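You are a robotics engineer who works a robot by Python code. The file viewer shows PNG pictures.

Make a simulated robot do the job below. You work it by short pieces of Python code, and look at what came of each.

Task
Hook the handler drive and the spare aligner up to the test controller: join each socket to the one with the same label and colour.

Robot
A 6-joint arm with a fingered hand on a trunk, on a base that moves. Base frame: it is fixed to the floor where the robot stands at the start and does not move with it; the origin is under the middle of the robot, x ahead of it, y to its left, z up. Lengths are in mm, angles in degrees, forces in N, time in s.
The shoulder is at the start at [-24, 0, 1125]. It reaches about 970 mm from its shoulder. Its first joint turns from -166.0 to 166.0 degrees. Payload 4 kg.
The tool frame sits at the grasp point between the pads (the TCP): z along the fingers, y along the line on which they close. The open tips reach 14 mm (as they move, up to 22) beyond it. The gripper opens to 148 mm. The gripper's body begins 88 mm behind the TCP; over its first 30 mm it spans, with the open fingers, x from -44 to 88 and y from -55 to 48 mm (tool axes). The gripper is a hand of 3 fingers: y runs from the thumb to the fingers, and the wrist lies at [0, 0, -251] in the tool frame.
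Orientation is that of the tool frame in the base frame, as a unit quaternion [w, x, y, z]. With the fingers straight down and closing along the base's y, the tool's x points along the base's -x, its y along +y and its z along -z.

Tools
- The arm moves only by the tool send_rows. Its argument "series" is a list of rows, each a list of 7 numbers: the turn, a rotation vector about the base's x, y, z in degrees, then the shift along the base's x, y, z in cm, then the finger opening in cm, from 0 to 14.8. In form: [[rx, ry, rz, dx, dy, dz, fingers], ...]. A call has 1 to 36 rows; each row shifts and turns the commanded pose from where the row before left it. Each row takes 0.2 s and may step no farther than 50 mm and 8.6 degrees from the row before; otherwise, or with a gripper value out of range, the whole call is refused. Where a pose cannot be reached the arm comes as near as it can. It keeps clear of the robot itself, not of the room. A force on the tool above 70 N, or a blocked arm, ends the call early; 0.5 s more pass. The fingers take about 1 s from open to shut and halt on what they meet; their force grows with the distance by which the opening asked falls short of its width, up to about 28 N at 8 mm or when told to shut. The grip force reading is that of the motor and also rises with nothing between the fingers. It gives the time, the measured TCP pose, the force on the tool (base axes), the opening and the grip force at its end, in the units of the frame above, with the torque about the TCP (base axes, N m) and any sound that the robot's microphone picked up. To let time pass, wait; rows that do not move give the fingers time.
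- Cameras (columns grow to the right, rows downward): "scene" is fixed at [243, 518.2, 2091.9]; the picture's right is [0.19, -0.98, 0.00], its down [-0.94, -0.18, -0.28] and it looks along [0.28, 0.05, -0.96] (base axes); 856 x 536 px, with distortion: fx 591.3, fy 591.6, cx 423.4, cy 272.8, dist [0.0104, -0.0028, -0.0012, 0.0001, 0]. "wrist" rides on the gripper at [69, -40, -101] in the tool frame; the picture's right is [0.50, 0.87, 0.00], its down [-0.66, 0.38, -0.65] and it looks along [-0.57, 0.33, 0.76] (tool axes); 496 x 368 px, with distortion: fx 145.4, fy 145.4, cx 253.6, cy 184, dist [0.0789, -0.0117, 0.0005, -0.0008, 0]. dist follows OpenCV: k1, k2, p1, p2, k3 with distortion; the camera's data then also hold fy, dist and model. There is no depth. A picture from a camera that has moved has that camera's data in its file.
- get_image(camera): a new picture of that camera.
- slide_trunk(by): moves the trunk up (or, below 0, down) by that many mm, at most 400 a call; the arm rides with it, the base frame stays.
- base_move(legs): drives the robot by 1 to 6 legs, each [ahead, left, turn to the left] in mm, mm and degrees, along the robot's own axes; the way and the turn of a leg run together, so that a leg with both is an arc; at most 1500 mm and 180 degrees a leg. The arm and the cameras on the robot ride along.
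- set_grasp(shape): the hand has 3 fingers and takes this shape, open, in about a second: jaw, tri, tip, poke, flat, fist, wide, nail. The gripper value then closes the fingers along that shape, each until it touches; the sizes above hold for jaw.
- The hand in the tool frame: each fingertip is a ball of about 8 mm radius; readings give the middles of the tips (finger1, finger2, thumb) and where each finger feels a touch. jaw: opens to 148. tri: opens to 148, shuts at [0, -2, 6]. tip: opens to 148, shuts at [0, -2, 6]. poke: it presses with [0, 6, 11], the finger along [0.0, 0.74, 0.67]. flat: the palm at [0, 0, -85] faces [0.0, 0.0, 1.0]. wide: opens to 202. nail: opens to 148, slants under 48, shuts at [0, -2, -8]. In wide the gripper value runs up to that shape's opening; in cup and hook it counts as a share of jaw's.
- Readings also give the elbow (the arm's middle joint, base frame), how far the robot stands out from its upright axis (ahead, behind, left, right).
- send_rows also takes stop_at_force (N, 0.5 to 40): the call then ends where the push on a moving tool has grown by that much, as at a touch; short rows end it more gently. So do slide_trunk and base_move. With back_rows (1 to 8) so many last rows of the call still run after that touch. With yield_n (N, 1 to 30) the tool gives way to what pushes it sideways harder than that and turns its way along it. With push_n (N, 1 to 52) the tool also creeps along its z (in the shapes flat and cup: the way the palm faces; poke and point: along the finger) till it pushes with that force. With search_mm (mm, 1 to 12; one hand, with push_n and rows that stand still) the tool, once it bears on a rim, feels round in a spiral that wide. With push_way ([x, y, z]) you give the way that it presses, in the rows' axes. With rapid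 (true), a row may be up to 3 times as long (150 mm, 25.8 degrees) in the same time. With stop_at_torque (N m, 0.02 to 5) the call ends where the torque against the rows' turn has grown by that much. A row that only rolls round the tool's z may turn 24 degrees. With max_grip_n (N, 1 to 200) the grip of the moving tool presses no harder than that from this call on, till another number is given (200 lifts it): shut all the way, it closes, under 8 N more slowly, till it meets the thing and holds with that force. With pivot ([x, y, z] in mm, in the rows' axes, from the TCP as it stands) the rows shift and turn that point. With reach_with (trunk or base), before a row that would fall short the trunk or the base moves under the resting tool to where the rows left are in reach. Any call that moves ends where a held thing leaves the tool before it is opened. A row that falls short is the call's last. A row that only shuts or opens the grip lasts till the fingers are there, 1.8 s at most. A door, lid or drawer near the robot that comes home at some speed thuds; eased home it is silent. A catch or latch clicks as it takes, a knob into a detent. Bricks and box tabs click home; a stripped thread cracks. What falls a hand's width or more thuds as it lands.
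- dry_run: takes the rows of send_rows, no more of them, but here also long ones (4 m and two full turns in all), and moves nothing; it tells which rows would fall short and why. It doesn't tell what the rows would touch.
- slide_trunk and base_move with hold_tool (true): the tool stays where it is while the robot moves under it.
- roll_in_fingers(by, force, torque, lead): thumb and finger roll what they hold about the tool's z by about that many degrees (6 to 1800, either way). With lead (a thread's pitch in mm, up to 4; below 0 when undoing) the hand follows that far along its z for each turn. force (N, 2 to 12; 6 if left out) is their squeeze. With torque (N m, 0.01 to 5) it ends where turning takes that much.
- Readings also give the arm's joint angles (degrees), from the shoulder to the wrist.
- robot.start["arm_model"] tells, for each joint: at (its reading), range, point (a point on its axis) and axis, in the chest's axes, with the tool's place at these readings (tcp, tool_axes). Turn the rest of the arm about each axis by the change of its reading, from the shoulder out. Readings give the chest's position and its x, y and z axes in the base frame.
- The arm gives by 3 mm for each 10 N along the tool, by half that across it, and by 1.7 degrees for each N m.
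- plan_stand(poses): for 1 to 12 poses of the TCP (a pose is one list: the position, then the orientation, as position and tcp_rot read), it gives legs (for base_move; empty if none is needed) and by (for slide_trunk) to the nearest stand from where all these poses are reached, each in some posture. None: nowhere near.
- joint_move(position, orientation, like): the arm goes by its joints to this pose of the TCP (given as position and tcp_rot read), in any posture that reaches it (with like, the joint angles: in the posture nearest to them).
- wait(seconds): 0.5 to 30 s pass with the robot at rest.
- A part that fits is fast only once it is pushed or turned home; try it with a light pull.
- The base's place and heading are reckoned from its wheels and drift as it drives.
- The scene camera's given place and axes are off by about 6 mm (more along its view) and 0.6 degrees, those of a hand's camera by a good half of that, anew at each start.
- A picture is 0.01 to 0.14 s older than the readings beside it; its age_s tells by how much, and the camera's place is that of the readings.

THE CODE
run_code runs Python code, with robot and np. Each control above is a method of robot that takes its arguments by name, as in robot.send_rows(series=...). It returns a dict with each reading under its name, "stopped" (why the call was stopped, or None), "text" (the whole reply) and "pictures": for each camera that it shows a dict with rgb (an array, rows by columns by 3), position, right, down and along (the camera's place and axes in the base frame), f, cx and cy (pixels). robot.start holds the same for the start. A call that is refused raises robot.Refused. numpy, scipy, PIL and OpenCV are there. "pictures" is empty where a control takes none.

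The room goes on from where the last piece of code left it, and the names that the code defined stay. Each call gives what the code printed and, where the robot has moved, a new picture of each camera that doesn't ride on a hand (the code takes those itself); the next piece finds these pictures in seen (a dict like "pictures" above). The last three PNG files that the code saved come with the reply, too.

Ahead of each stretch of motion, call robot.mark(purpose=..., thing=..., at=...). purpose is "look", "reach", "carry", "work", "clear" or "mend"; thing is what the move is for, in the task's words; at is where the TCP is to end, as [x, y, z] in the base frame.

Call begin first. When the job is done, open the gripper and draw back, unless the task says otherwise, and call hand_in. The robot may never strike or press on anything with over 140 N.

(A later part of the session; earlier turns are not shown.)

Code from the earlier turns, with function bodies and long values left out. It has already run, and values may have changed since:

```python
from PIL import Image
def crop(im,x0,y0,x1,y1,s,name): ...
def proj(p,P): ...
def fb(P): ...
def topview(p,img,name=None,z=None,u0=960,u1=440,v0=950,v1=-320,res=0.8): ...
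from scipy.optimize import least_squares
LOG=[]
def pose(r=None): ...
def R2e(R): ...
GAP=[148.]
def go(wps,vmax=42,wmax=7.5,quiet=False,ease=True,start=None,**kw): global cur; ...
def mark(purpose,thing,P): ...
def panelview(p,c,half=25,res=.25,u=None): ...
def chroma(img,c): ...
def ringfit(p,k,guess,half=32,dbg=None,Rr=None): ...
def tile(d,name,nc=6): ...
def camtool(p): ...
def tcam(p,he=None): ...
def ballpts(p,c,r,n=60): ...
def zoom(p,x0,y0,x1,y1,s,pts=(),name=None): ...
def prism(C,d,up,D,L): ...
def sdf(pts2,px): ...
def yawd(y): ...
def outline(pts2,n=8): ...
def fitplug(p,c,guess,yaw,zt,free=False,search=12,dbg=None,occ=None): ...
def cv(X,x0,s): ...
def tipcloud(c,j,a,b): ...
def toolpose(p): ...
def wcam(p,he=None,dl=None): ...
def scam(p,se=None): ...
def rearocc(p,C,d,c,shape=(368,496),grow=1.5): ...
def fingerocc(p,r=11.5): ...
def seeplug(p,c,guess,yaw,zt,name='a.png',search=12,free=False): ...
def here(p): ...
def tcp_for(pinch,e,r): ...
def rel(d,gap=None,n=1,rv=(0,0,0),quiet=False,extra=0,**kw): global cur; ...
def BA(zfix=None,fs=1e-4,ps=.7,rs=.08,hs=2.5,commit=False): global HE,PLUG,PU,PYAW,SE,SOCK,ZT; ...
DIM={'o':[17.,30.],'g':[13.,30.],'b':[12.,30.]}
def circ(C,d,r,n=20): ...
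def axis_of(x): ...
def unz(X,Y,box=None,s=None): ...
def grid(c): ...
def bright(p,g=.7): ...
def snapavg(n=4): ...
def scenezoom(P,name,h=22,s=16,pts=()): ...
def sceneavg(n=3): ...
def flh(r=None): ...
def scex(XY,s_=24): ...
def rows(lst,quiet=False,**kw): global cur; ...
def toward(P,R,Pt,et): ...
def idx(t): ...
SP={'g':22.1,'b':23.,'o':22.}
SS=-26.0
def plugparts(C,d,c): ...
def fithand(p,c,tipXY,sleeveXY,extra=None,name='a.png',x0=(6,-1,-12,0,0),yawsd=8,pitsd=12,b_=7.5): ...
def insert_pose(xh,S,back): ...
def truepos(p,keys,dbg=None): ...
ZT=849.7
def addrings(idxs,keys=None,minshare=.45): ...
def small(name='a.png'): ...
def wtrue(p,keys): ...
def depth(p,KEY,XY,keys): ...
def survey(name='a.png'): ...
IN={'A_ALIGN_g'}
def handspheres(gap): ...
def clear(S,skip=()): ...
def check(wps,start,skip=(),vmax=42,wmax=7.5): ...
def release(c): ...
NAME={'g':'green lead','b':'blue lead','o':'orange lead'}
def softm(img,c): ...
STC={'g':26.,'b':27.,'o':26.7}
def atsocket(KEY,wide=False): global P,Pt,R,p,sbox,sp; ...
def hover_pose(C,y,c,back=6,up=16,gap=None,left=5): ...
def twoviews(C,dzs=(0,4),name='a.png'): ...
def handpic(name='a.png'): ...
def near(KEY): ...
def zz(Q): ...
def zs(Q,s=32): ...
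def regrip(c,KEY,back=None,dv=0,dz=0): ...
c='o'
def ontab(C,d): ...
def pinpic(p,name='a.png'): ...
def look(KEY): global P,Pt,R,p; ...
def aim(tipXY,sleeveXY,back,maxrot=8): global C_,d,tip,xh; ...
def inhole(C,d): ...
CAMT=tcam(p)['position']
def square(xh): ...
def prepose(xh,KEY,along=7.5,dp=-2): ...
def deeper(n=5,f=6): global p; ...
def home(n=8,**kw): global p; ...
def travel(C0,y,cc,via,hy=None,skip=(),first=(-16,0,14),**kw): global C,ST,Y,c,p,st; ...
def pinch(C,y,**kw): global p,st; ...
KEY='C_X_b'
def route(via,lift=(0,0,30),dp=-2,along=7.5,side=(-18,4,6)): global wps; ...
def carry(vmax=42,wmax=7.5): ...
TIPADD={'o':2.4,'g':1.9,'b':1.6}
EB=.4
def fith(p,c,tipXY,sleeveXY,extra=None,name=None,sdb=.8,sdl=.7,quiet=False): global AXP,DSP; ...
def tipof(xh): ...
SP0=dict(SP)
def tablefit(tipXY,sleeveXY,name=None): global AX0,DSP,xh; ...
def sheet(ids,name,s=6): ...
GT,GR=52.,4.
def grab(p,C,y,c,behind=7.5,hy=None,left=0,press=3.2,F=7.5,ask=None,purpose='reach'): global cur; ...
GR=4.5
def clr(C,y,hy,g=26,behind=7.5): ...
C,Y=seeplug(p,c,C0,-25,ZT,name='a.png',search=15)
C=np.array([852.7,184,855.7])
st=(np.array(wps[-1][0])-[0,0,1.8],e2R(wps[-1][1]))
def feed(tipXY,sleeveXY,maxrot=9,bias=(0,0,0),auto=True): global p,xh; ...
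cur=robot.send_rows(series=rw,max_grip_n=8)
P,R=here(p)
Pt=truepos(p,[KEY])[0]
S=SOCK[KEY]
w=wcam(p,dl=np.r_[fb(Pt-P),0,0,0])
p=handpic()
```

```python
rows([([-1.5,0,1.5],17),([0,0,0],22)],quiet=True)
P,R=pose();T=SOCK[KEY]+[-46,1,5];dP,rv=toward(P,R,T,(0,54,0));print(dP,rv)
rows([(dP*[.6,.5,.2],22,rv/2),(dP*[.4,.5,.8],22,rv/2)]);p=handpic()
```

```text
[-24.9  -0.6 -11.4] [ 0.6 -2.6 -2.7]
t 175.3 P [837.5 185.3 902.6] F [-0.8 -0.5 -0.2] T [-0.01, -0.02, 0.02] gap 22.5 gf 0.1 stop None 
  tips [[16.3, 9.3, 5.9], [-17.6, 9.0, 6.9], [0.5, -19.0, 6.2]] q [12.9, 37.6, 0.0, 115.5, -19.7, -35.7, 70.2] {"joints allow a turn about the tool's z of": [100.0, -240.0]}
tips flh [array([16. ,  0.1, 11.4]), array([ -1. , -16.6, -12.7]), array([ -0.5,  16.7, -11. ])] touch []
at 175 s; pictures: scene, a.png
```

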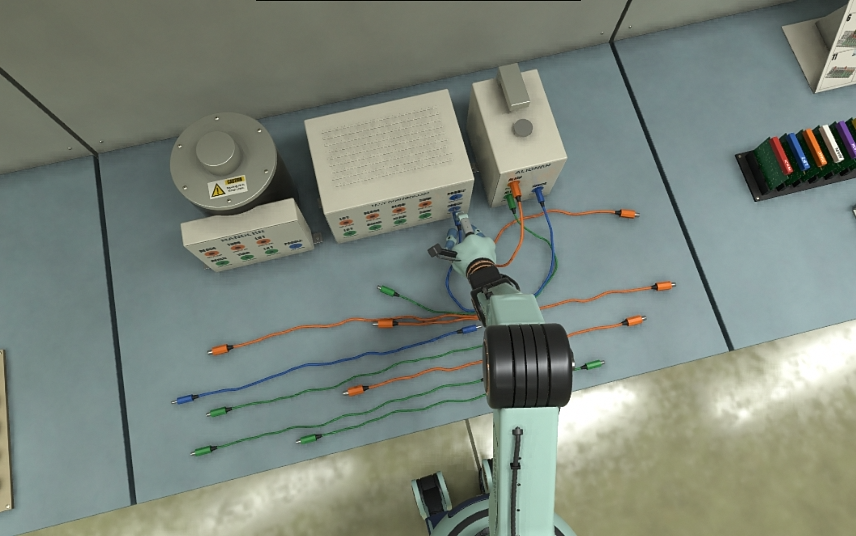

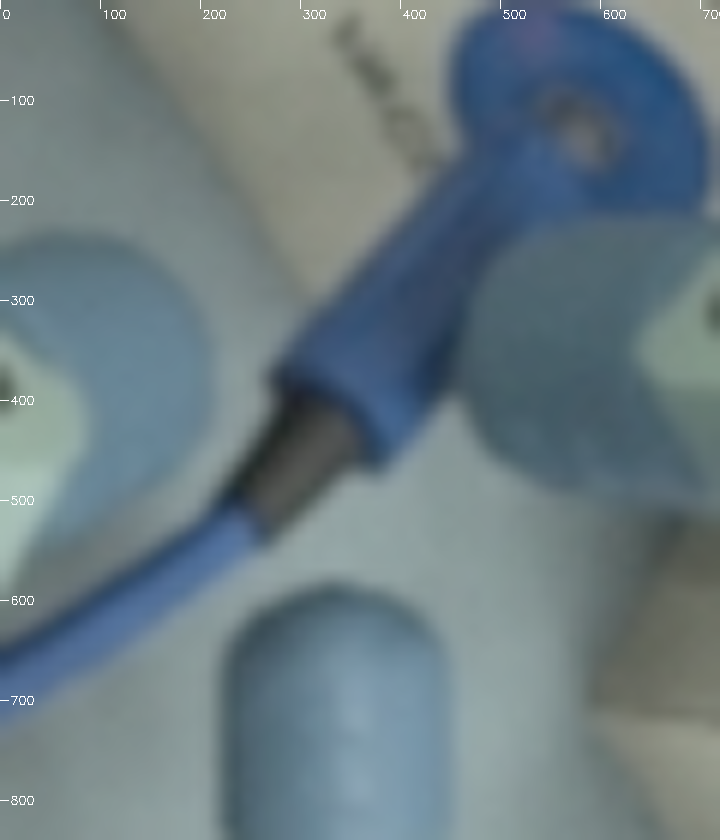

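```python
print(depth(p,KEY,(245,518),[KEY]))
mark('work',NAME[c],SOCK[KEY]+[-35,0,4])
rows([([0,.5,-.8],0),([0,0,0],0),([0,0,0],0),([0,0,0],0)],max_grip_n=12)
rows([([2,0,0],0)]*9,stop_at_force=22);ok=cur.get('heard')=='snap';p=handpic();print(ok)
if ok: IN.add(KEY)
```

```text
(np.float64(8.8), array([ 2.2, -1.4]))
t 177.0 P [837.8 187.6 904.3] F [-0.4  1.3  4.2] T [0.01, -0.2, -0.02] gap 5.3 gf 12.1 stop None 
  tips [[9.6, 6.5, 6.0], [-7.2, 6.2, 7.0], [0.5, -10.9, 5.7]] q [12.7, 37.6, 0.0, 115.7, -19.3, -36.2, 69.9] {'mean force': [-0.17, -0.08, 2.84], 'touch': [[9.3, 4.3, 15.1], [-5.2, 0.8, 5.8], [-2.3, -6.7, 5.6]], "joints allow a turn about the tool's z of": [100.0, -240.0]}
tips flh [array([11.8, -0.8,  5.6]), array([ 3.7, -9. , -6.7]), array([ 1.5,  9.7, -7.4])] touch [array([18.2,  0.9, -0.9]), array([ 2.2, -3.3, -6.8]), array([ 1.3,  4.7, -7.6])]
t 179.3 P [840.  187.9 905. ] F [-8.2 -0.5  5.2] T [-0.02, -0.05, -0.01] gap 3.8 gf 5.1 stop stopped in row 9: the force on the tool changed by as much as was asked; the commanded pose now lies on the row's line, as far along as the tool got 
  tips [[5.8, 4.0, 3.6], [-8.9, 4.6, 6.2], [0.0, -9.5, 5.5]] q [12.5, 37.5, 0.0, 114.8, -19.4, -34.6, 70.4] {'touch': [[4.5, 0.5, 13.2], [-6.0, 2.3, 9.4], [-0.8, -6.0, 8.7]], "joints allow a turn about the tool's z of": [100.0, -240.0], 'stopped in row 9': "the force on the tool changed by as much as was asked; the commanded pose now lies on the row's line, as far along as the tool got"}
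tips flh [array([ 7.1, -0.6,  3.4]), array([ 1.7, -8.4, -8. ]), array([ 1.5,  8.2, -7.1])] touch [array([13. ,  1.8, -4.6]), array([ 5.1, -5. , -8.9]), array([ 4.7,  4.8, -8.2])]
False
at 179 s; pictures: scene, a.png
```

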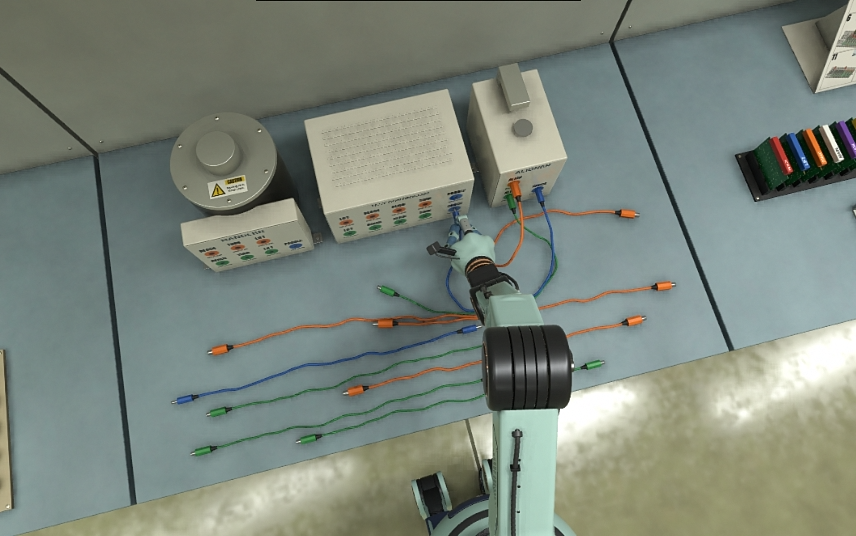

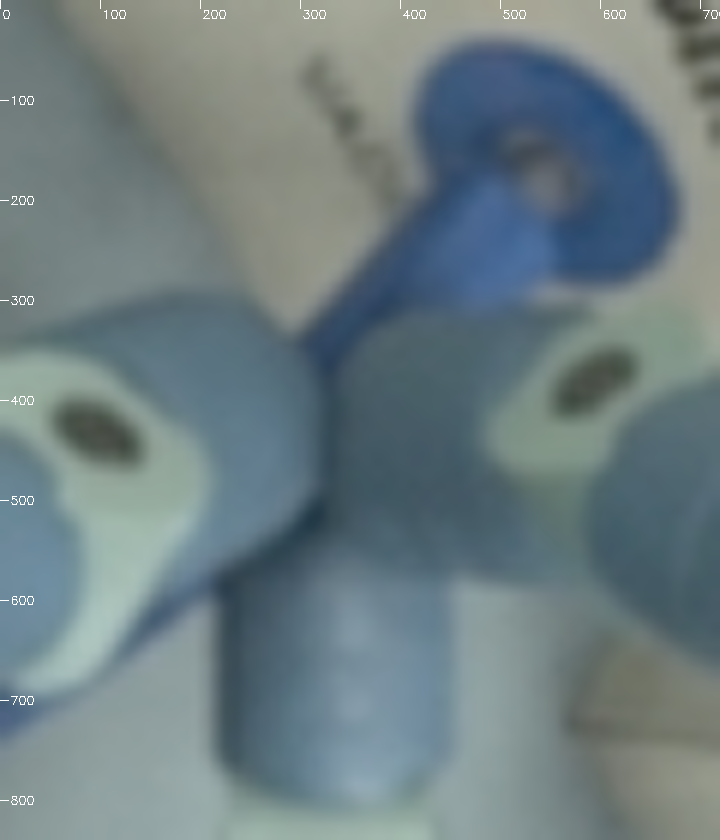

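```python
mark('mend',NAME[c],SOCK[KEY]+[-46,1,-1])
rows([([-4,0,0],17),([-1,0,0],22)],quiet=True)
P,R=pose();T=SOCK[KEY]+[-47,1.5,-2];dP,rv=toward(P,R,T,(0,61,0));print(dP,rv)
rows([(dP,22,rv)]);p=handpic();sp,sbox=scenezoom(SOCK[KEY]+[-25,0,0],'b.png',h=22,s=18,pts=[S,S-[12,0,0],S-[50,0,0]])
```

```text
[-3.5 -0.2 -5.5] [-0.2 -7.2 -0.1]
t 181.1 P [834.9 186.1 899.2] F [-0.5  0.8  0.9] T [-0.0, -0.01, 0.01] gap 21.4 gf 0.1 stop None 
  tips [[16.0, 8.8, 5.9], [-16.4, 9.6, 6.2], [0.2, -19.1, 7.0]] q [13.0, 40.8, 0.0, 117.8, -16.2, -47.7, 66.1] {"joints allow a turn about the tool's z of": [100.0, -230.0]}
tips flh [array([15.7,  0.4, 11. ]), array([ -0.7, -16.5, -11.2]), array([ -0.1,  16.6, -11.7])] touch []
at 181 s; pictures: scene, a.png, b.png
```

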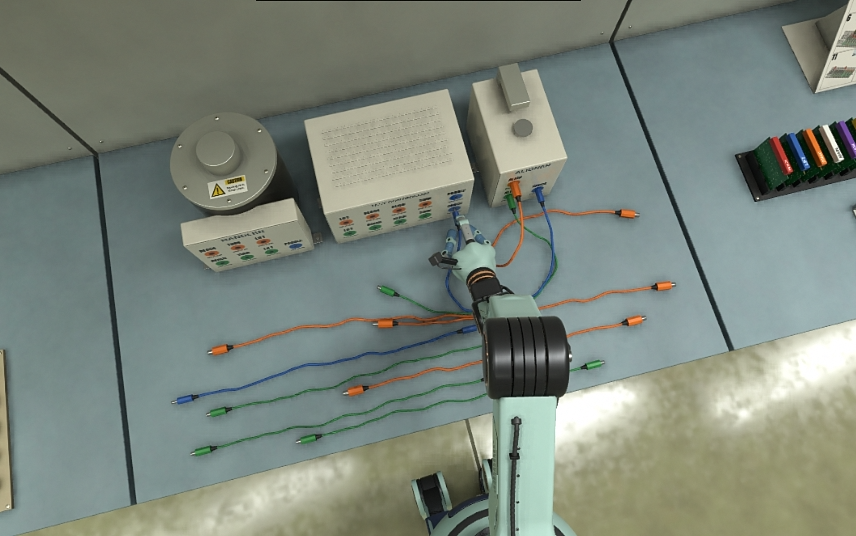

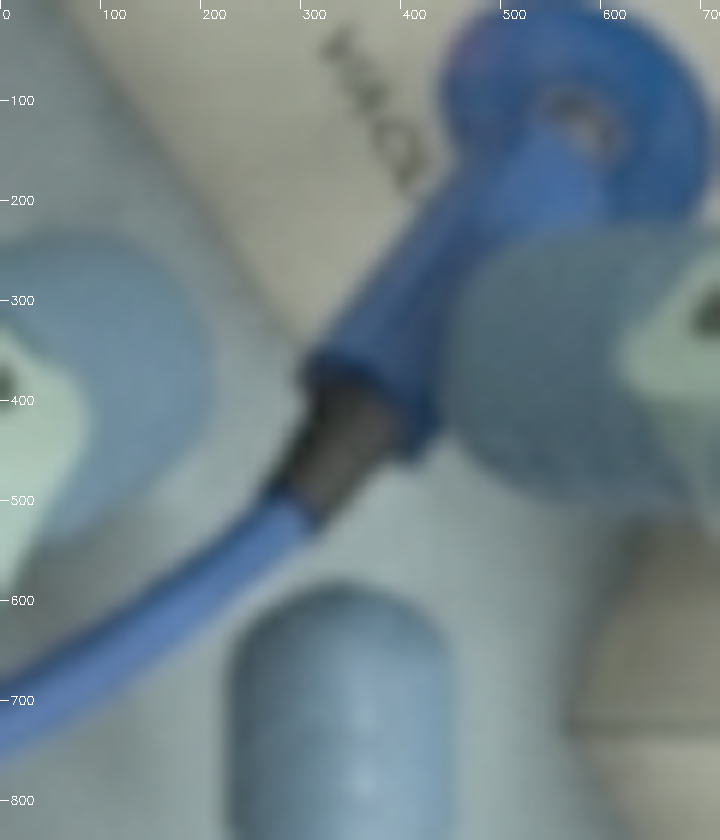

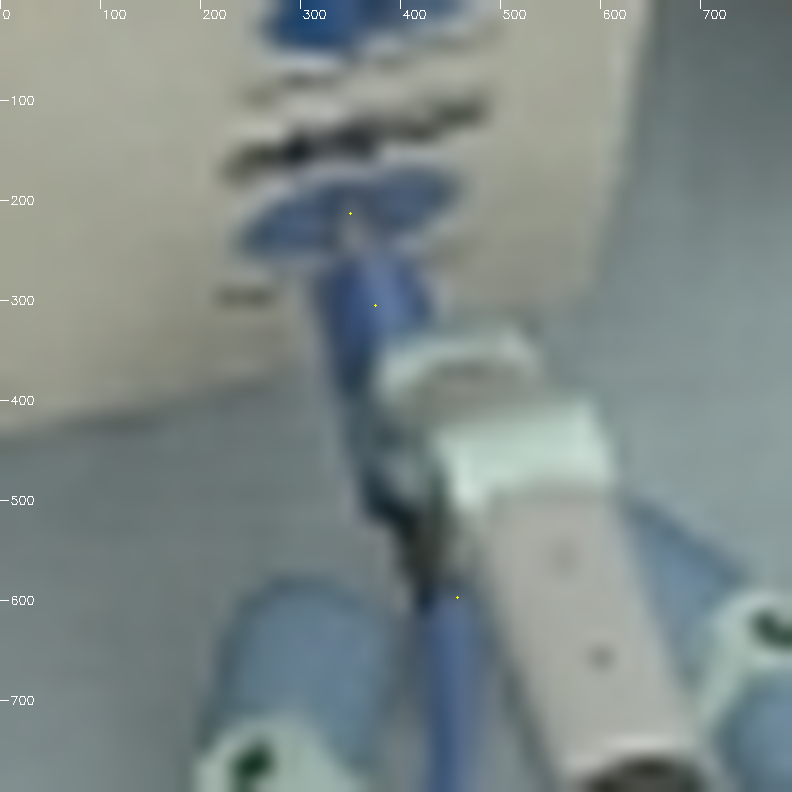

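```python
print(depth(p,KEY,(293,508),[KEY]))
P,R=here(p);Pt=truepos(p,[KEY])[0];w=wcam(p,dl=np.r_[fb(Pt-P),0,0,0])
f=lambda x:np.r_[(proj(w,fb(x))[0]-unz(293,508))/.3,(proj(sp,fb(x))[0]-unz(447,598,sbox,18))/.4]
r_=least_squares(f,S-[48,0,0]);print(r_.x-S,r_.fun,np.sqrt(np.diag(np.linalg.inv(r_.jac.T@r_.jac))),Pt-S)
```

```text
(np.float64(9.0), array([ 2.6, -1.8]))
[-48.    0.8  -4.3] [-0.   0.2 -0.4 -0.3] [1.  0.9 1.4] [-48.5  -1.1  -0.2]
at 181 s; pictures: none, as the robot has not moved
```

```python
rows([([0,1.5,-.5],0),([0,0,0],0),([0,0,0],0),([1,-.5,2],0),([1,0,2],0)],max_grip_n=12)
mark('work',NAME[c],SOCK[KEY]+[-35,0,4])
rows([([2,0,0],0)]*9,stop_at_force=20);ok=cur.get('heard')=='snap';p=handpic();print(ok)
if ok: IN.add(KEY)
```

```text
t 182.6 P [835.  187.1 903.1] F [-2.6  0.2  1.4] T [0.01, -0.06, -0.04] gap 5.9 gf 12.1 stop None 
  tips [[12.2, 8.2, 5.3], [-6.0, 5.6, 6.5], [-0.5, -8.9, 5.7]] q [12.8, 40.2, 0.0, 117.8, -16.1, -47.2, 66.3] {'touch': [[11.0, 4.5, 11.1], [-2.5, 1.4, 4.7], [0.9, -3.7, 5.2]], "joints allow a turn about the tool's z of": [100.0, -240.0]}
tips flh [array([13.1, -1. ,  8.5]), array([ 3.7, -7.8, -5.8]), array([ 1.6,  7.5, -7.3])] touch [array([16. ,  1.6,  2.7]), array([ 2.9, -2.5, -4. ]), array([ 3.5,  3.7, -4. ])]
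t 184.7 P [845.8 185.9 903.2] F [-20.3  -0.8   4.7] T [0.01, -0.22, 0.05] gap 6.9 gf 11.9 stop None 
  tips [[12.0, 5.8, 4.5], [-7.4, 3.2, 5.2], [-0.3, -10.7, 5.7]] q [12.7, 41.0, 0.0, 115.7, -16.3, -45.9, 66.8] {'touch': [[11.0, 3.1, 12.7], [-3.1, 1.2, 6.0], [0.5, -6.5, 4.9]], "joints allow a turn about the tool's z of": [100.0, -240.0], 'heard': 'snap'}
tips flh [array([11.6,  1. ,  7.9]), array([ 1.3, -6.5, -7. ]), array([ 1.2,  9.1, -7.9])] touch [array([16.8,  2.8,  1.2]), array([ 3.5, -2.6, -5.3]), array([ 2.2,  5.9, -5.2])]
True
at 185 s; pictures: scene, a.png
```

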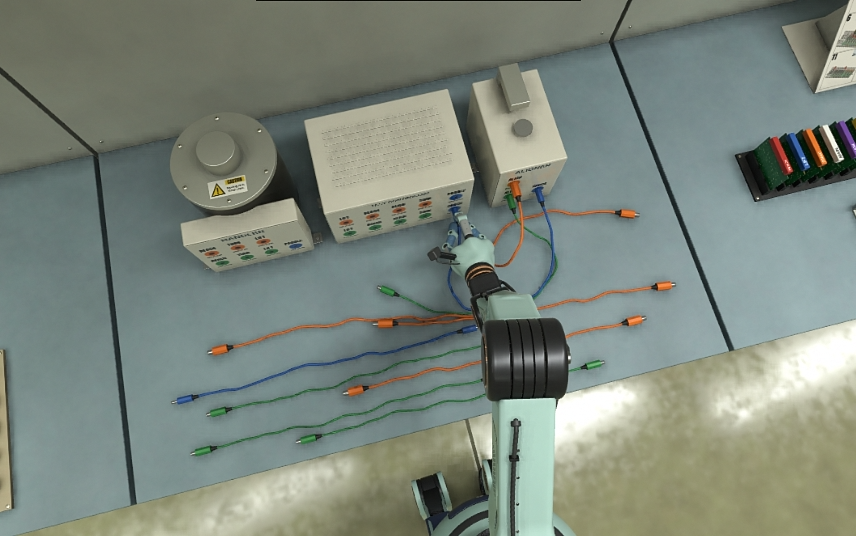

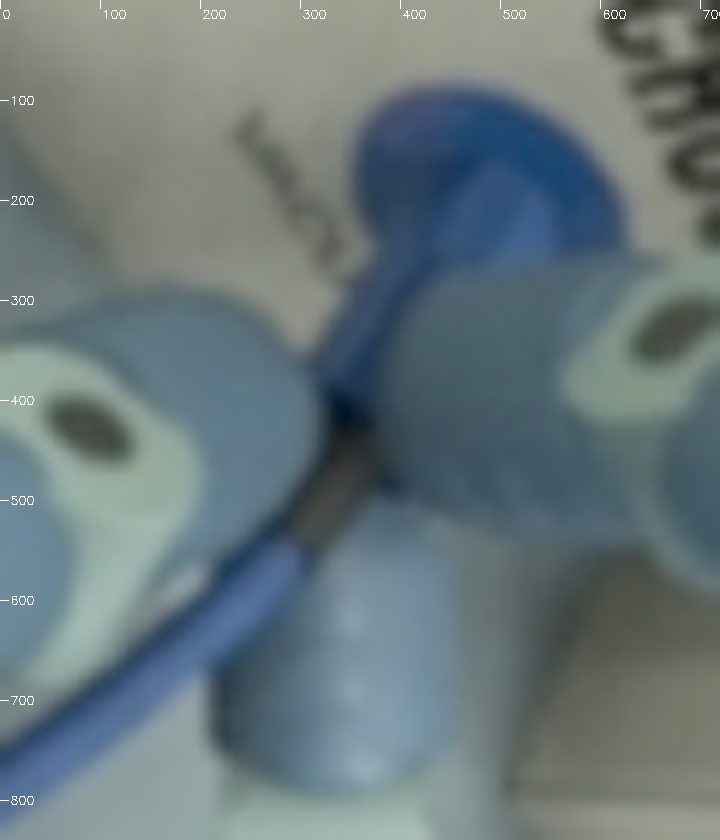

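```python
print(depth(p,KEY,(288,540),[KEY]))
s=survey('s.png');print(fitplug(s,'g',(755,372),50,ZT))
p=snapavg();crop(bright(p)['rgb'],0,0,496,368,2.5,'w.png')
```

```text
(np.float64(-1.9), array([-0.1,  0. ]))
(array([751.5, 365.8, 856.2]), np.float64(52.97458326411126), array([], dtype=float64), np.float64(0.10893912353692792))
at 185 s; pictures: s.png, w.png
```

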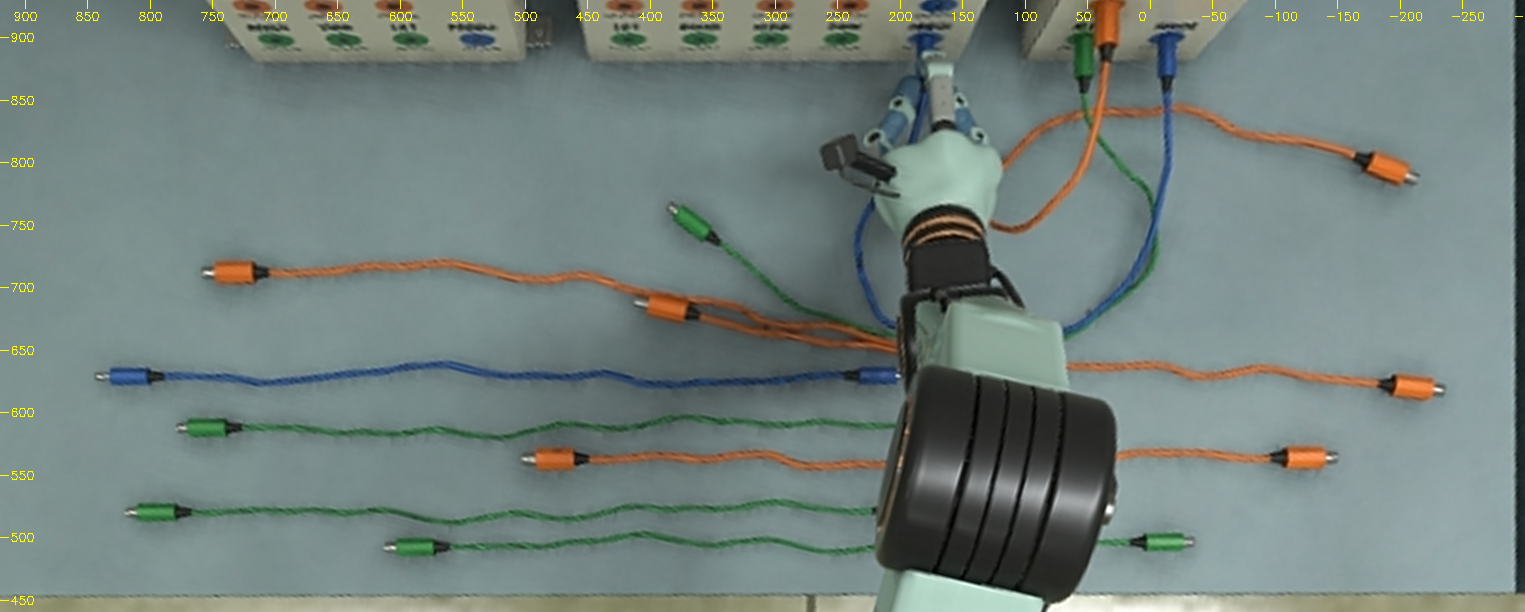

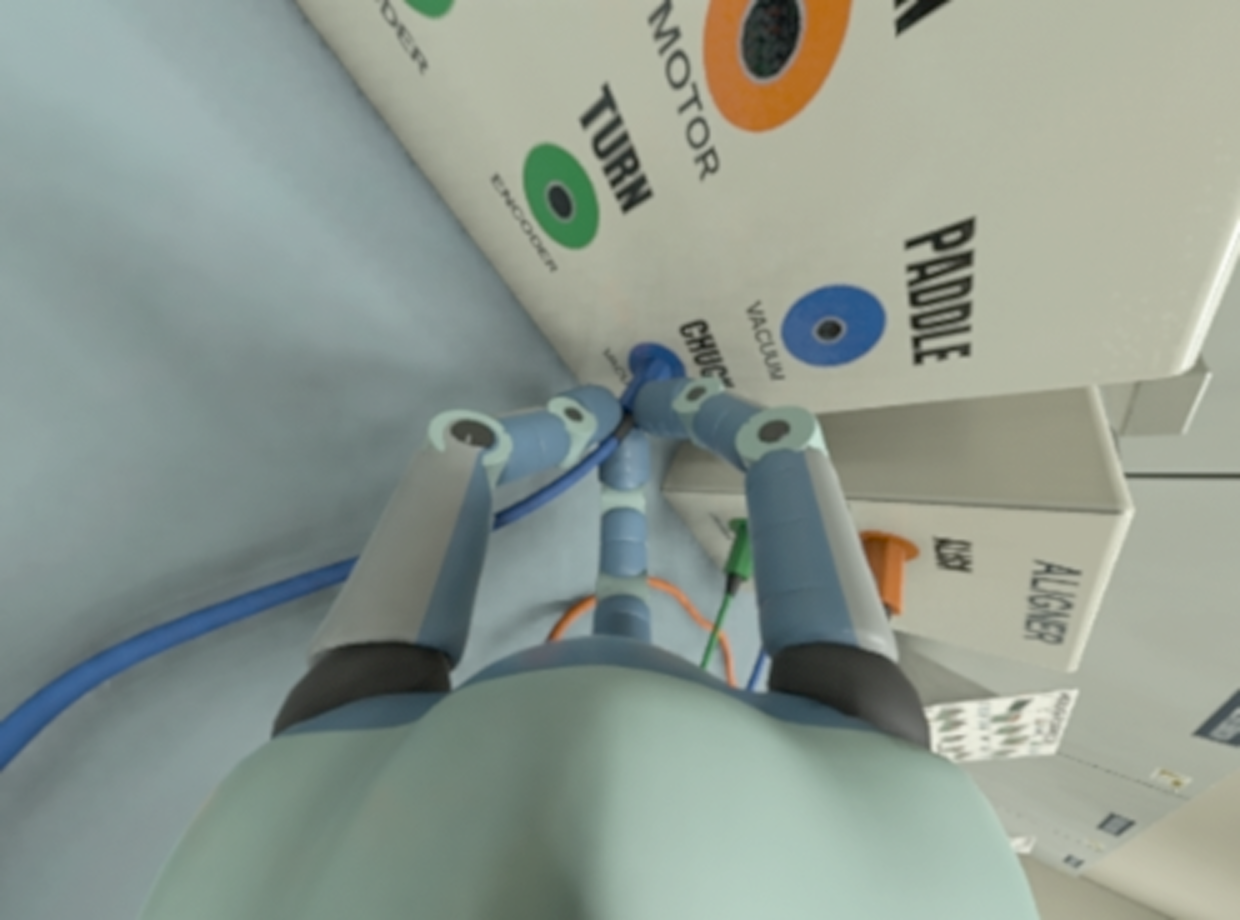

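```python
def hover_pose(C,y,c,back=6,up=16,gap=None,left=5):
    gap=gap or DIM[c][0]+15;e=(y,GT,GR);pin=np.array([C[0],C[1],ZT+9+up])-yawd(y)*(8+back)+yawd(y+90)*left
    return tcp_for(pin,e,gap/2+7.3),e,gap
ASK={'g':(15,7.5),'b':(14,7),'o':(19,11)}
def pinch(C,y,**kw):
    global st,p
    st=grab(p,C,y,c,**{**dict(ask=ASK[c][0],press=3.2,F=8),**kw});p=handpic()
travel(np.array([751.5,366.5,856.2]),53,'g',[(790,270,935,22)],first=(-14,0,18));KEY='C_ALIGN_g'
```

```text
12 rows; joint step,err,min q5,q 10.0 0.0 34.0 [ 12.  39. 116. -83. -49.  89.] {'panel': 22, 'table': 16, 'plugs': 71}
t 188.7 P [742.7 360.9 890. ] F [0.5 0.3 0.8] T [0.0, 0.03, -0.03] gap 26.5 gf 0.0 stop None 
  tips [[18.9, 11.0, 5.9], [-18.8, 10.7, 5.4], [-0.3, -20.9, 6.1]] q [11.5, 38.3, 0.0, 116.2, -82.2, -48.9, 88.9] {"joints allow a turn about the tool's z of": [80.0, -260.0]}
plug [753.2 367.2 856.2] 53.4 [] 0.056
at 189 s; pictures: scene, b.png, w.png
```

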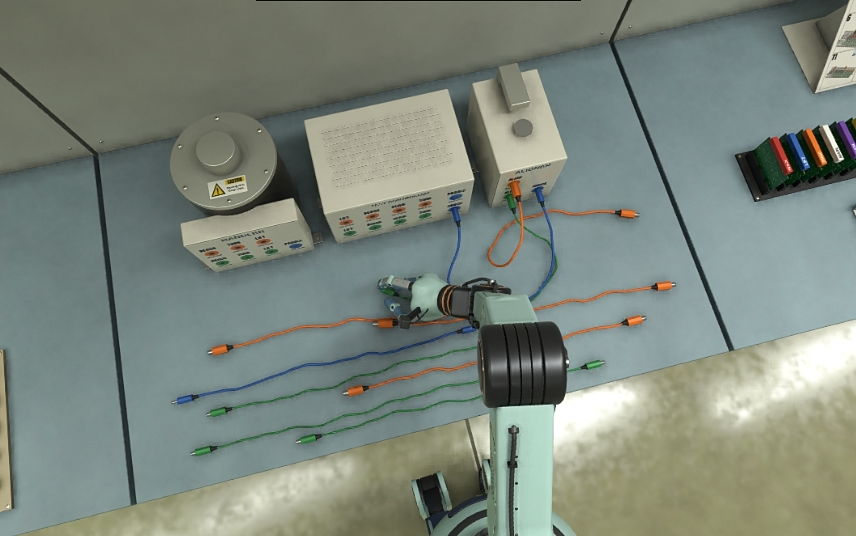

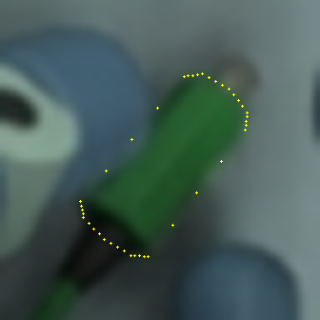

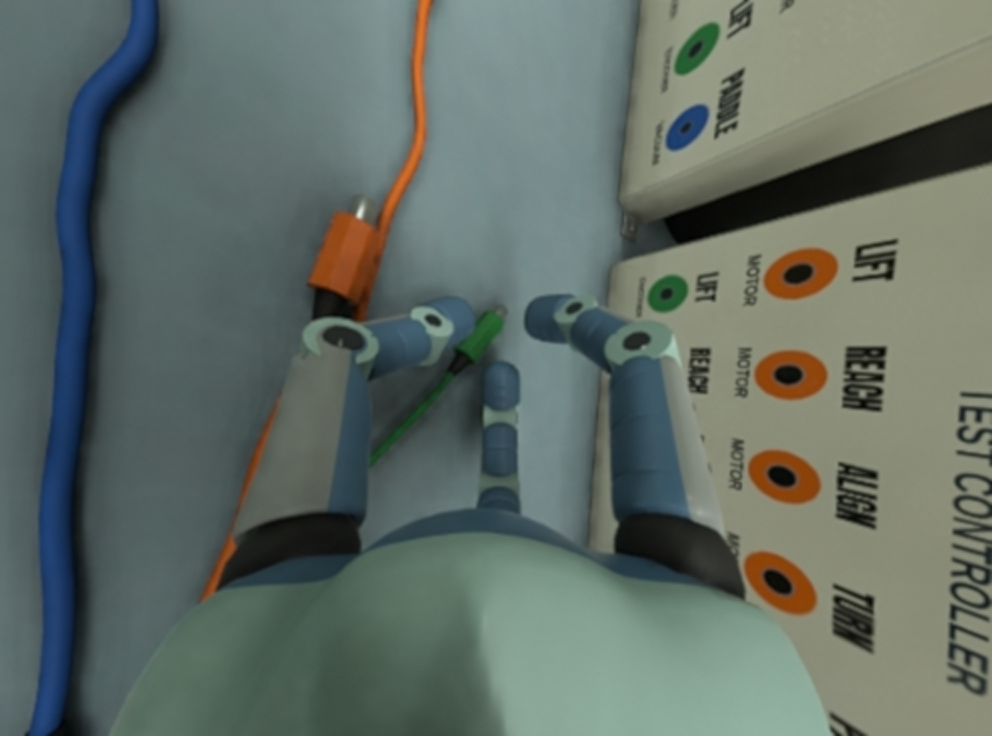

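```python
pinch(C,Y,behind=7.5)
```

```text
t 190.5 P [746.3 360.3 866.4] F [-3.2  2.1  7.9] T [0.1, 0.08, 0.04] gap 16.2 gf 6.3 stop None 
  tips [[7.7, 4.4, 1.8], [-10.2, 9.2, 6.0], [0.0, -13.8, 4.8]] q [11.5, 42.2, 0.0, 113.6, -81.6, -49.5, 87.2] {'touch': [[3.3, 5.6, 11.5], [-8.6, 4.7, 5.1], [-4.3, -11.9, 8.7]], "joints allow a turn about the tool's z of": [80.0, -260.0]}
tips flh [array([6.8, 0. , 6. ]), array([  2.2, -13.1,  -7. ]), array([-0.3, 12. , -8.4])] touch [array([12.6, -3.2, -2.4]), array([ 1. , -8.4, -7.1]), array([  1.1,   8.2, -13. ])]
at 190 s; pictures: scene, a.png
```

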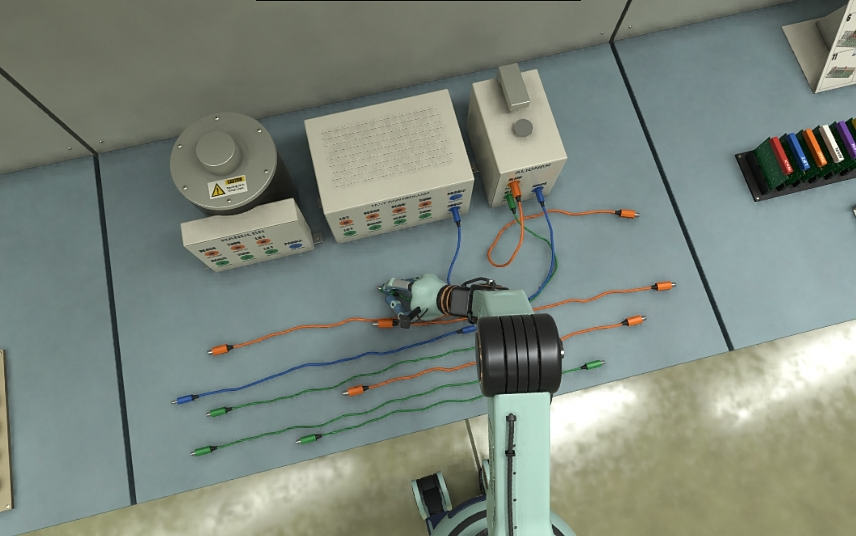

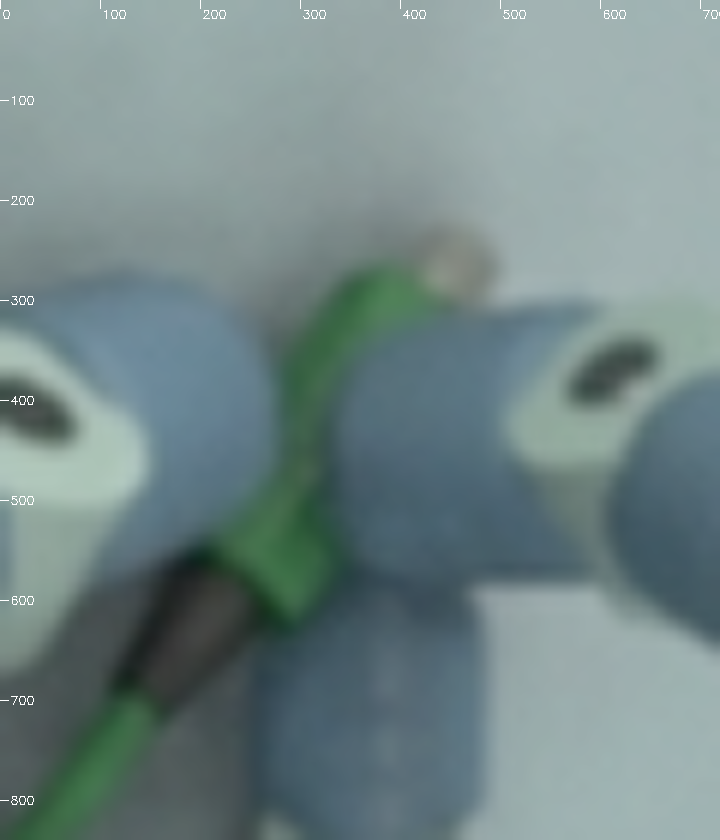

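```python
SP0['g']=22.5
tablefit((455,266),(140,700),name='a.png');GAP[0]=ASK[c][1]
route([(752,348,925,48),(792,312,950,30),(826,310,932,10)],lift=(0,-1,18),dp=0,side=(-7,2,6))
```

```text
centre [  8.6  -0.7 -10.1] yaw,pitch [1.8 0.6] dSP -0.1 nose [31.   0.  -9.8] axis at pinch [ -0.9 -10.2] from rear 6.7 res [ 0.  -0.  -0.  -0.  -0.2  0.2  0.2  0.  -0.1 -0.  -0. ]
[846.1 310.2 915. ] [-1.8 52.4  0. ]
10 rows; joint step,err,min q5,q 19.0 0.0 31.0 [ -4.  35. 115.  10. -31.  55.] {'panel': 15, 'table': 6, 'plugs': 74}
at 190 s; pictures: a.png
```

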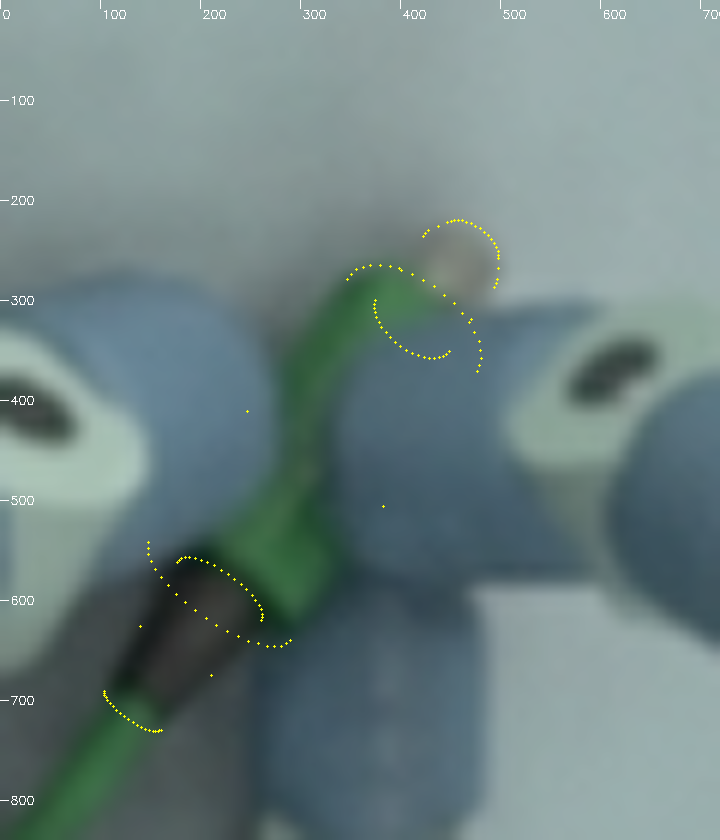

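```python
carry(36,7)
```

```text
t 193.2 P [845.9 310.1 914.7] F [-0.1  0.4  0.2] T [-0.01, -0.02, 0.01] gap 15.3 gf 3.9 stop None 
  tips [[7.7, 4.4, 1.8], [-10.8, 9.1, 5.0], [0.0, -13.8, 4.8]] q [-4.1, 35.2, 0.0, 115.5, 9.9, -30.9, 54.9] {'touch': [None, [-10.0, 3.1, 5.9], [-2.9, -9.3, 6.3]], "joints allow a turn about the tool's z of": [110.0, -220.0]}
tips flh [array([6.8, 0. , 6. ]), array([  1.1, -13.3,  -6.8]), array([-0.3, 12. , -8.4])] touch [None, array([ 0.4, -7.7, -9.2]), array([ 0.7,  6.6, -9.5])]
true [845.  309.  914.9] [-0.4 -0.5 -0. ] ['C_ALIGN_g'] [0.  0.1]
at 193 s; pictures: scene, a.png
```

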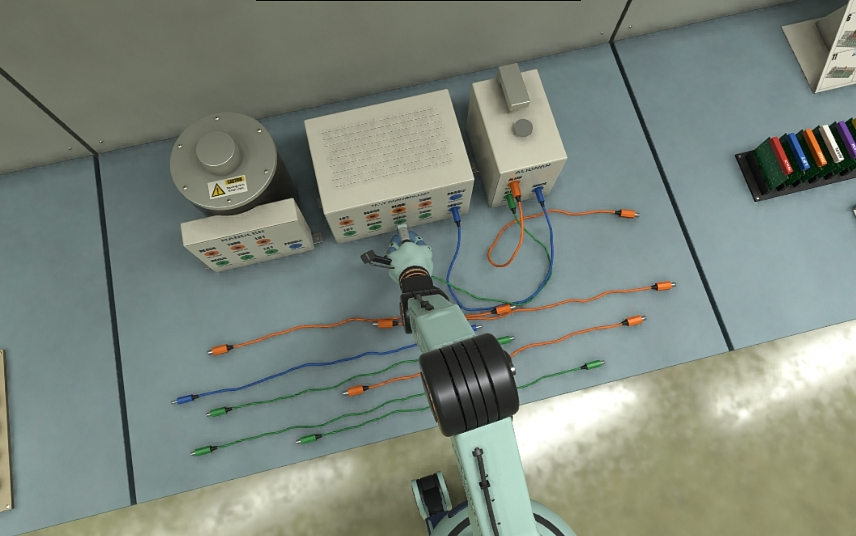

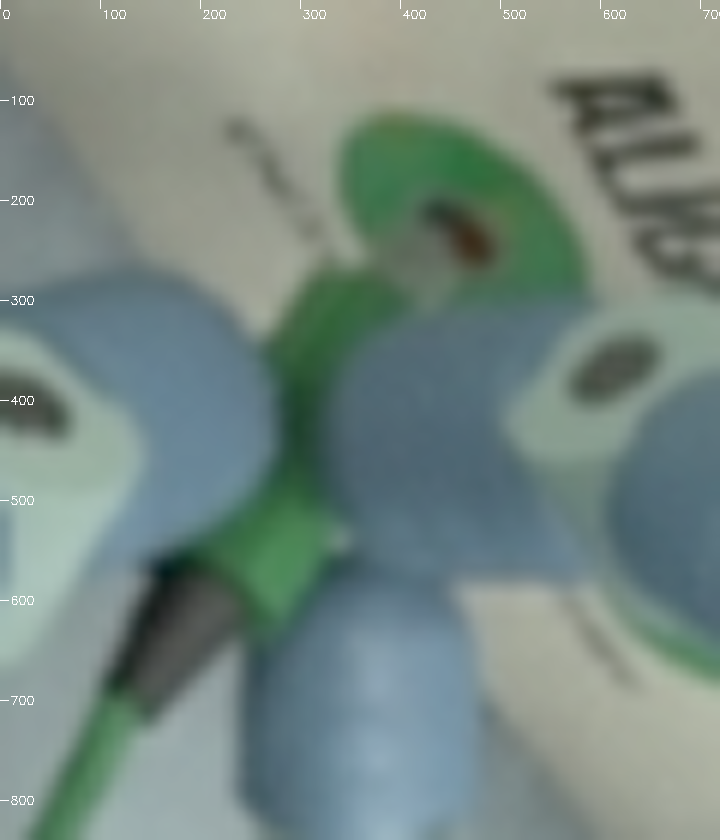

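```python
feed((415,259),(125,703))
```

```text
centre [  7.7   0.5 -11.8] yaw,pitch [ 3.3 -2.4] dSP 0.0 nose [ 30.1   1.8 -12.7] axis at pinch [  0.1 -11.5] from rear 7.6 res [ 0.2  0.2  0.3  0.2  1.2 -0.8  0.3 -0.2  0. ]
tip-S [-6.3  4.   2.9] dir [1.0, 0.03, -0.05] move [ 4.7 -2.8 -0.9] [ 0. -0. -0.]
t 194.3 P [849.6 306.  911.1] F [ 0.3 -0.5  0. ] T [0.01, 0.0, 0.0] gap 10.5 gf 4.8 stop stopped in row 3: the held thing left the tool; the commanded pose is now the measured one 
  tips [[7.0, 4.0, 3.6], [-7.3, 4.6, 3.9], [-0.6, -9.8, 3.8]] q [-3.5, 35.8, 0.0, 114.6, 9.1, -30.6, 55.3] {"joints allow a turn about the tool's z of": [110.0, -220.0], 'stopped in row 3': 'the held thing left the tool; the commanded pose is now the measured one'}
tips flh [array([7.7, 0. , 4.3]), array([ 0.7, -7.6, -5.6]), array([-0.2,  8.2, -6.6])] touch []
at 194 s; pictures: scene, a.png
```

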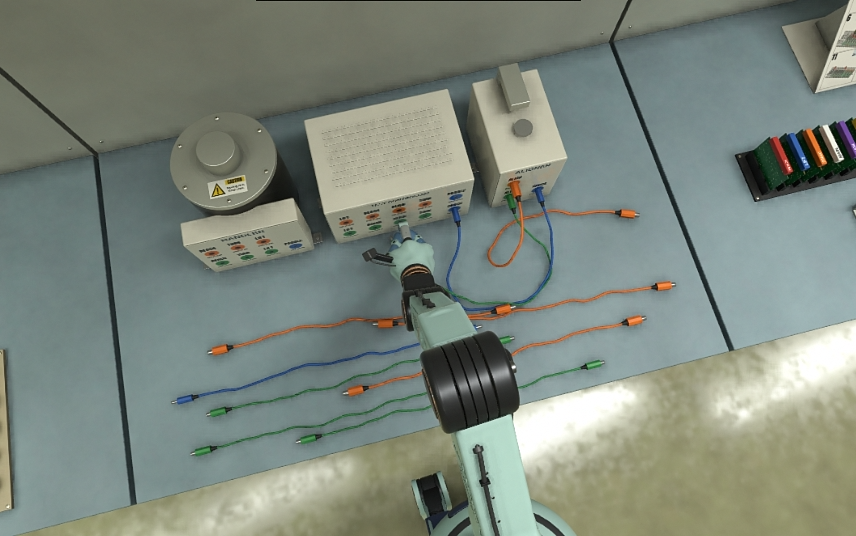

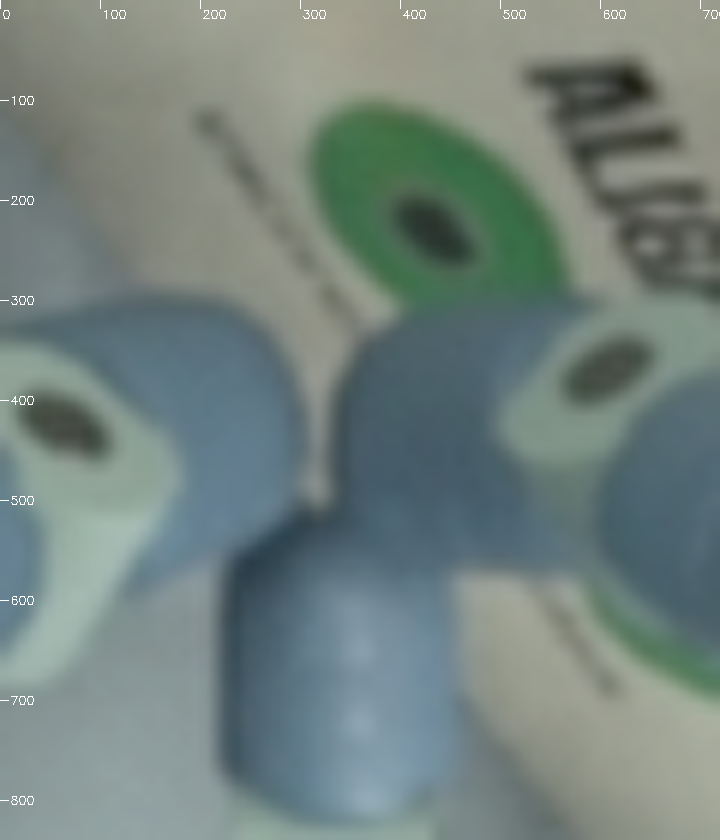

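```python
s=survey('s.png');p=snapavg();crop(bright(p)['rgb'],0,0,496,368,2,'w.png')
topview(wcam(p),bright(p)['rgb'],'b.png',z=ZT+6,u0=900,u1=700,v0=420,v1=180,res=.25)
```

```text
at 194 s; pictures: s.png, w.png, b.png
```

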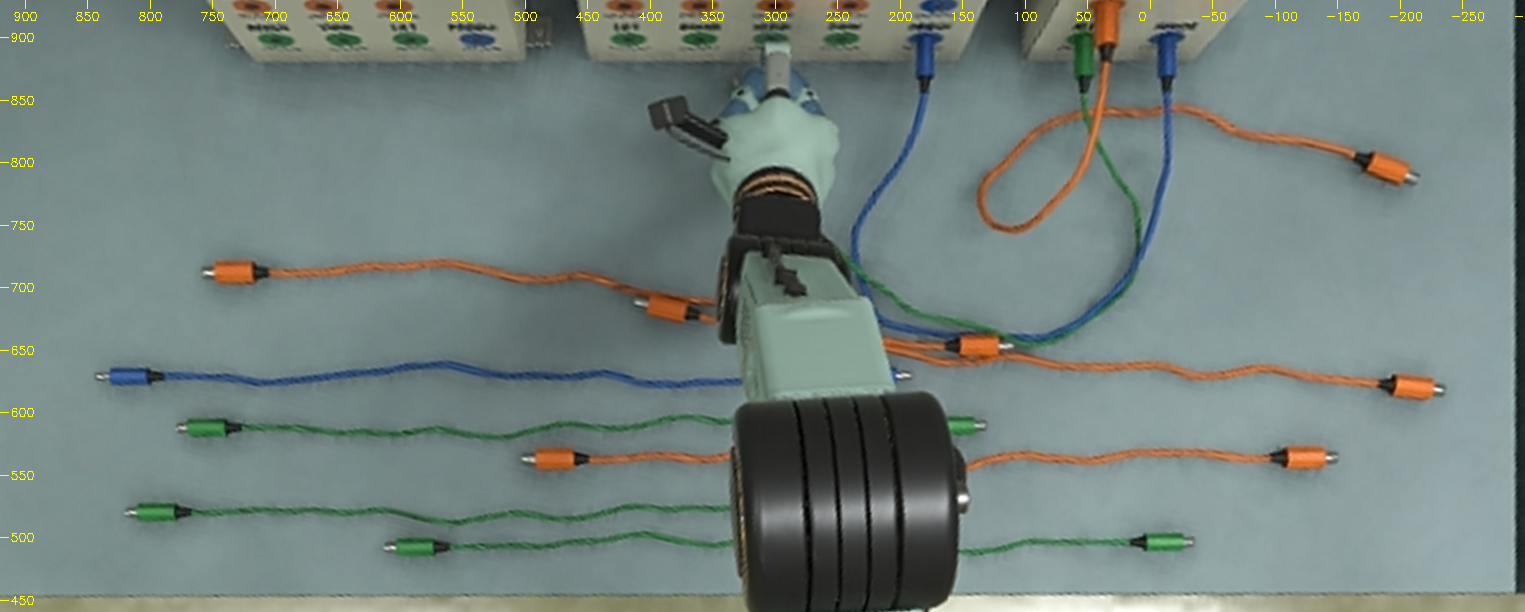

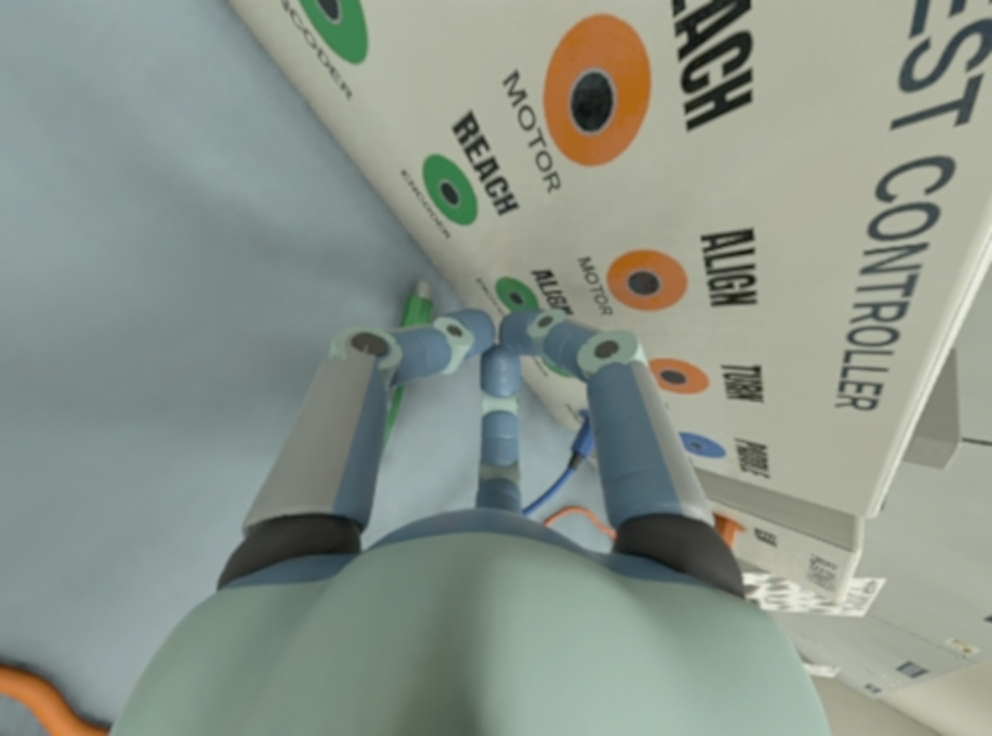

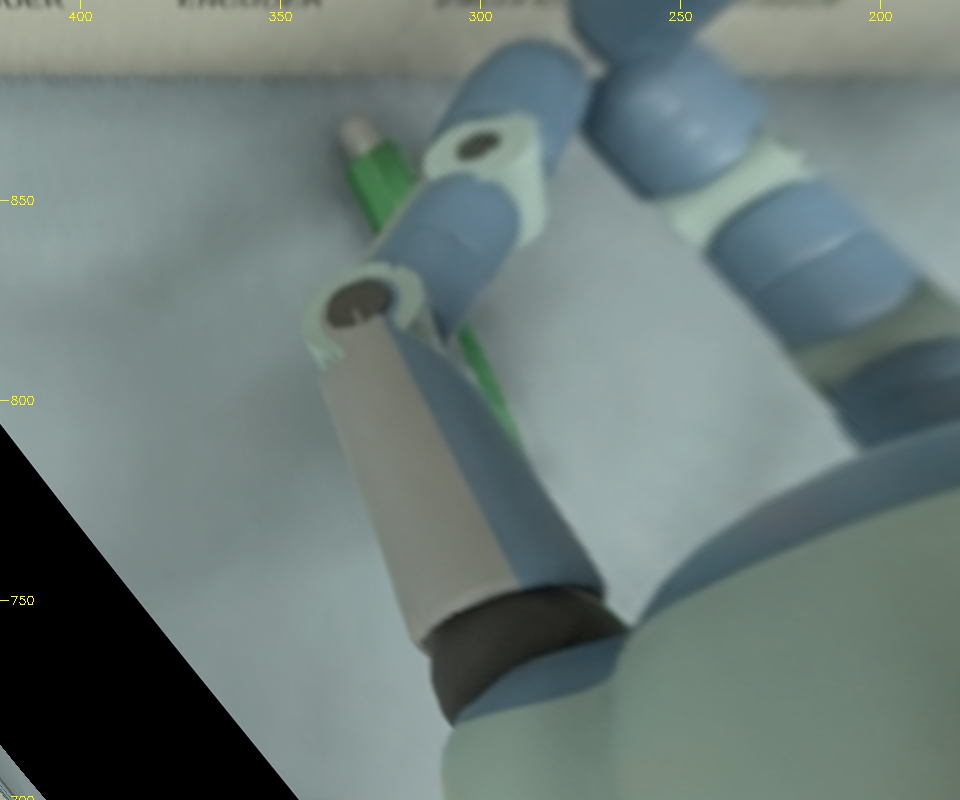

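```python
import dis
print(DIM,ASK,SP,SP0,TIPADD,SS,EB,CAMT,NAME,STC)
print(pose(),st,GAP)
```

```text
(p, C, y, c, behind=7.5, hy=None, left=0, press=3.2, F=7.5, ask=None, purpose='reach')
{'o': [17.0, 30.0], 'g': [13.0, 30.0], 'b': [12.0, 30.0]} {'g': (15, 7.5), 'b': (14, 7), 'o': (19, 11)} {'g': np.float64(22.400132302471157), 'b': np.float64(25.547943607368158), 'o': 23.3} {'g': 22.5, 'b': 25.6, 'o': 23.3} {'o': 2.4, 'g': 1.9, 'b': 1.6} -26.0 0.4 [  69.4  -36.9 -106.5] {'g': 'green lead', 'b': 'blue lead', 'o': 'orange lead'} {'g': 26.0, 'b': 26.0, 'o': 26.5}
(array([849.6, 306. , 911.1]), array([[ 0.5,  0.3,  0.8],
       [ 0.5, -0.9, -0. ],
       [ 0.7,  0.4, -0.6]])) (array([749.2, 360.6, 864.9]), array([[-0. ,  0.9,  0.4],
       [ 0.7, -0.3,  0.7],
       [ 0.7,  0.3, -0.6]])) [np.float64(7.5)]
at 194 s; pictures: none, as the robot has not moved
```

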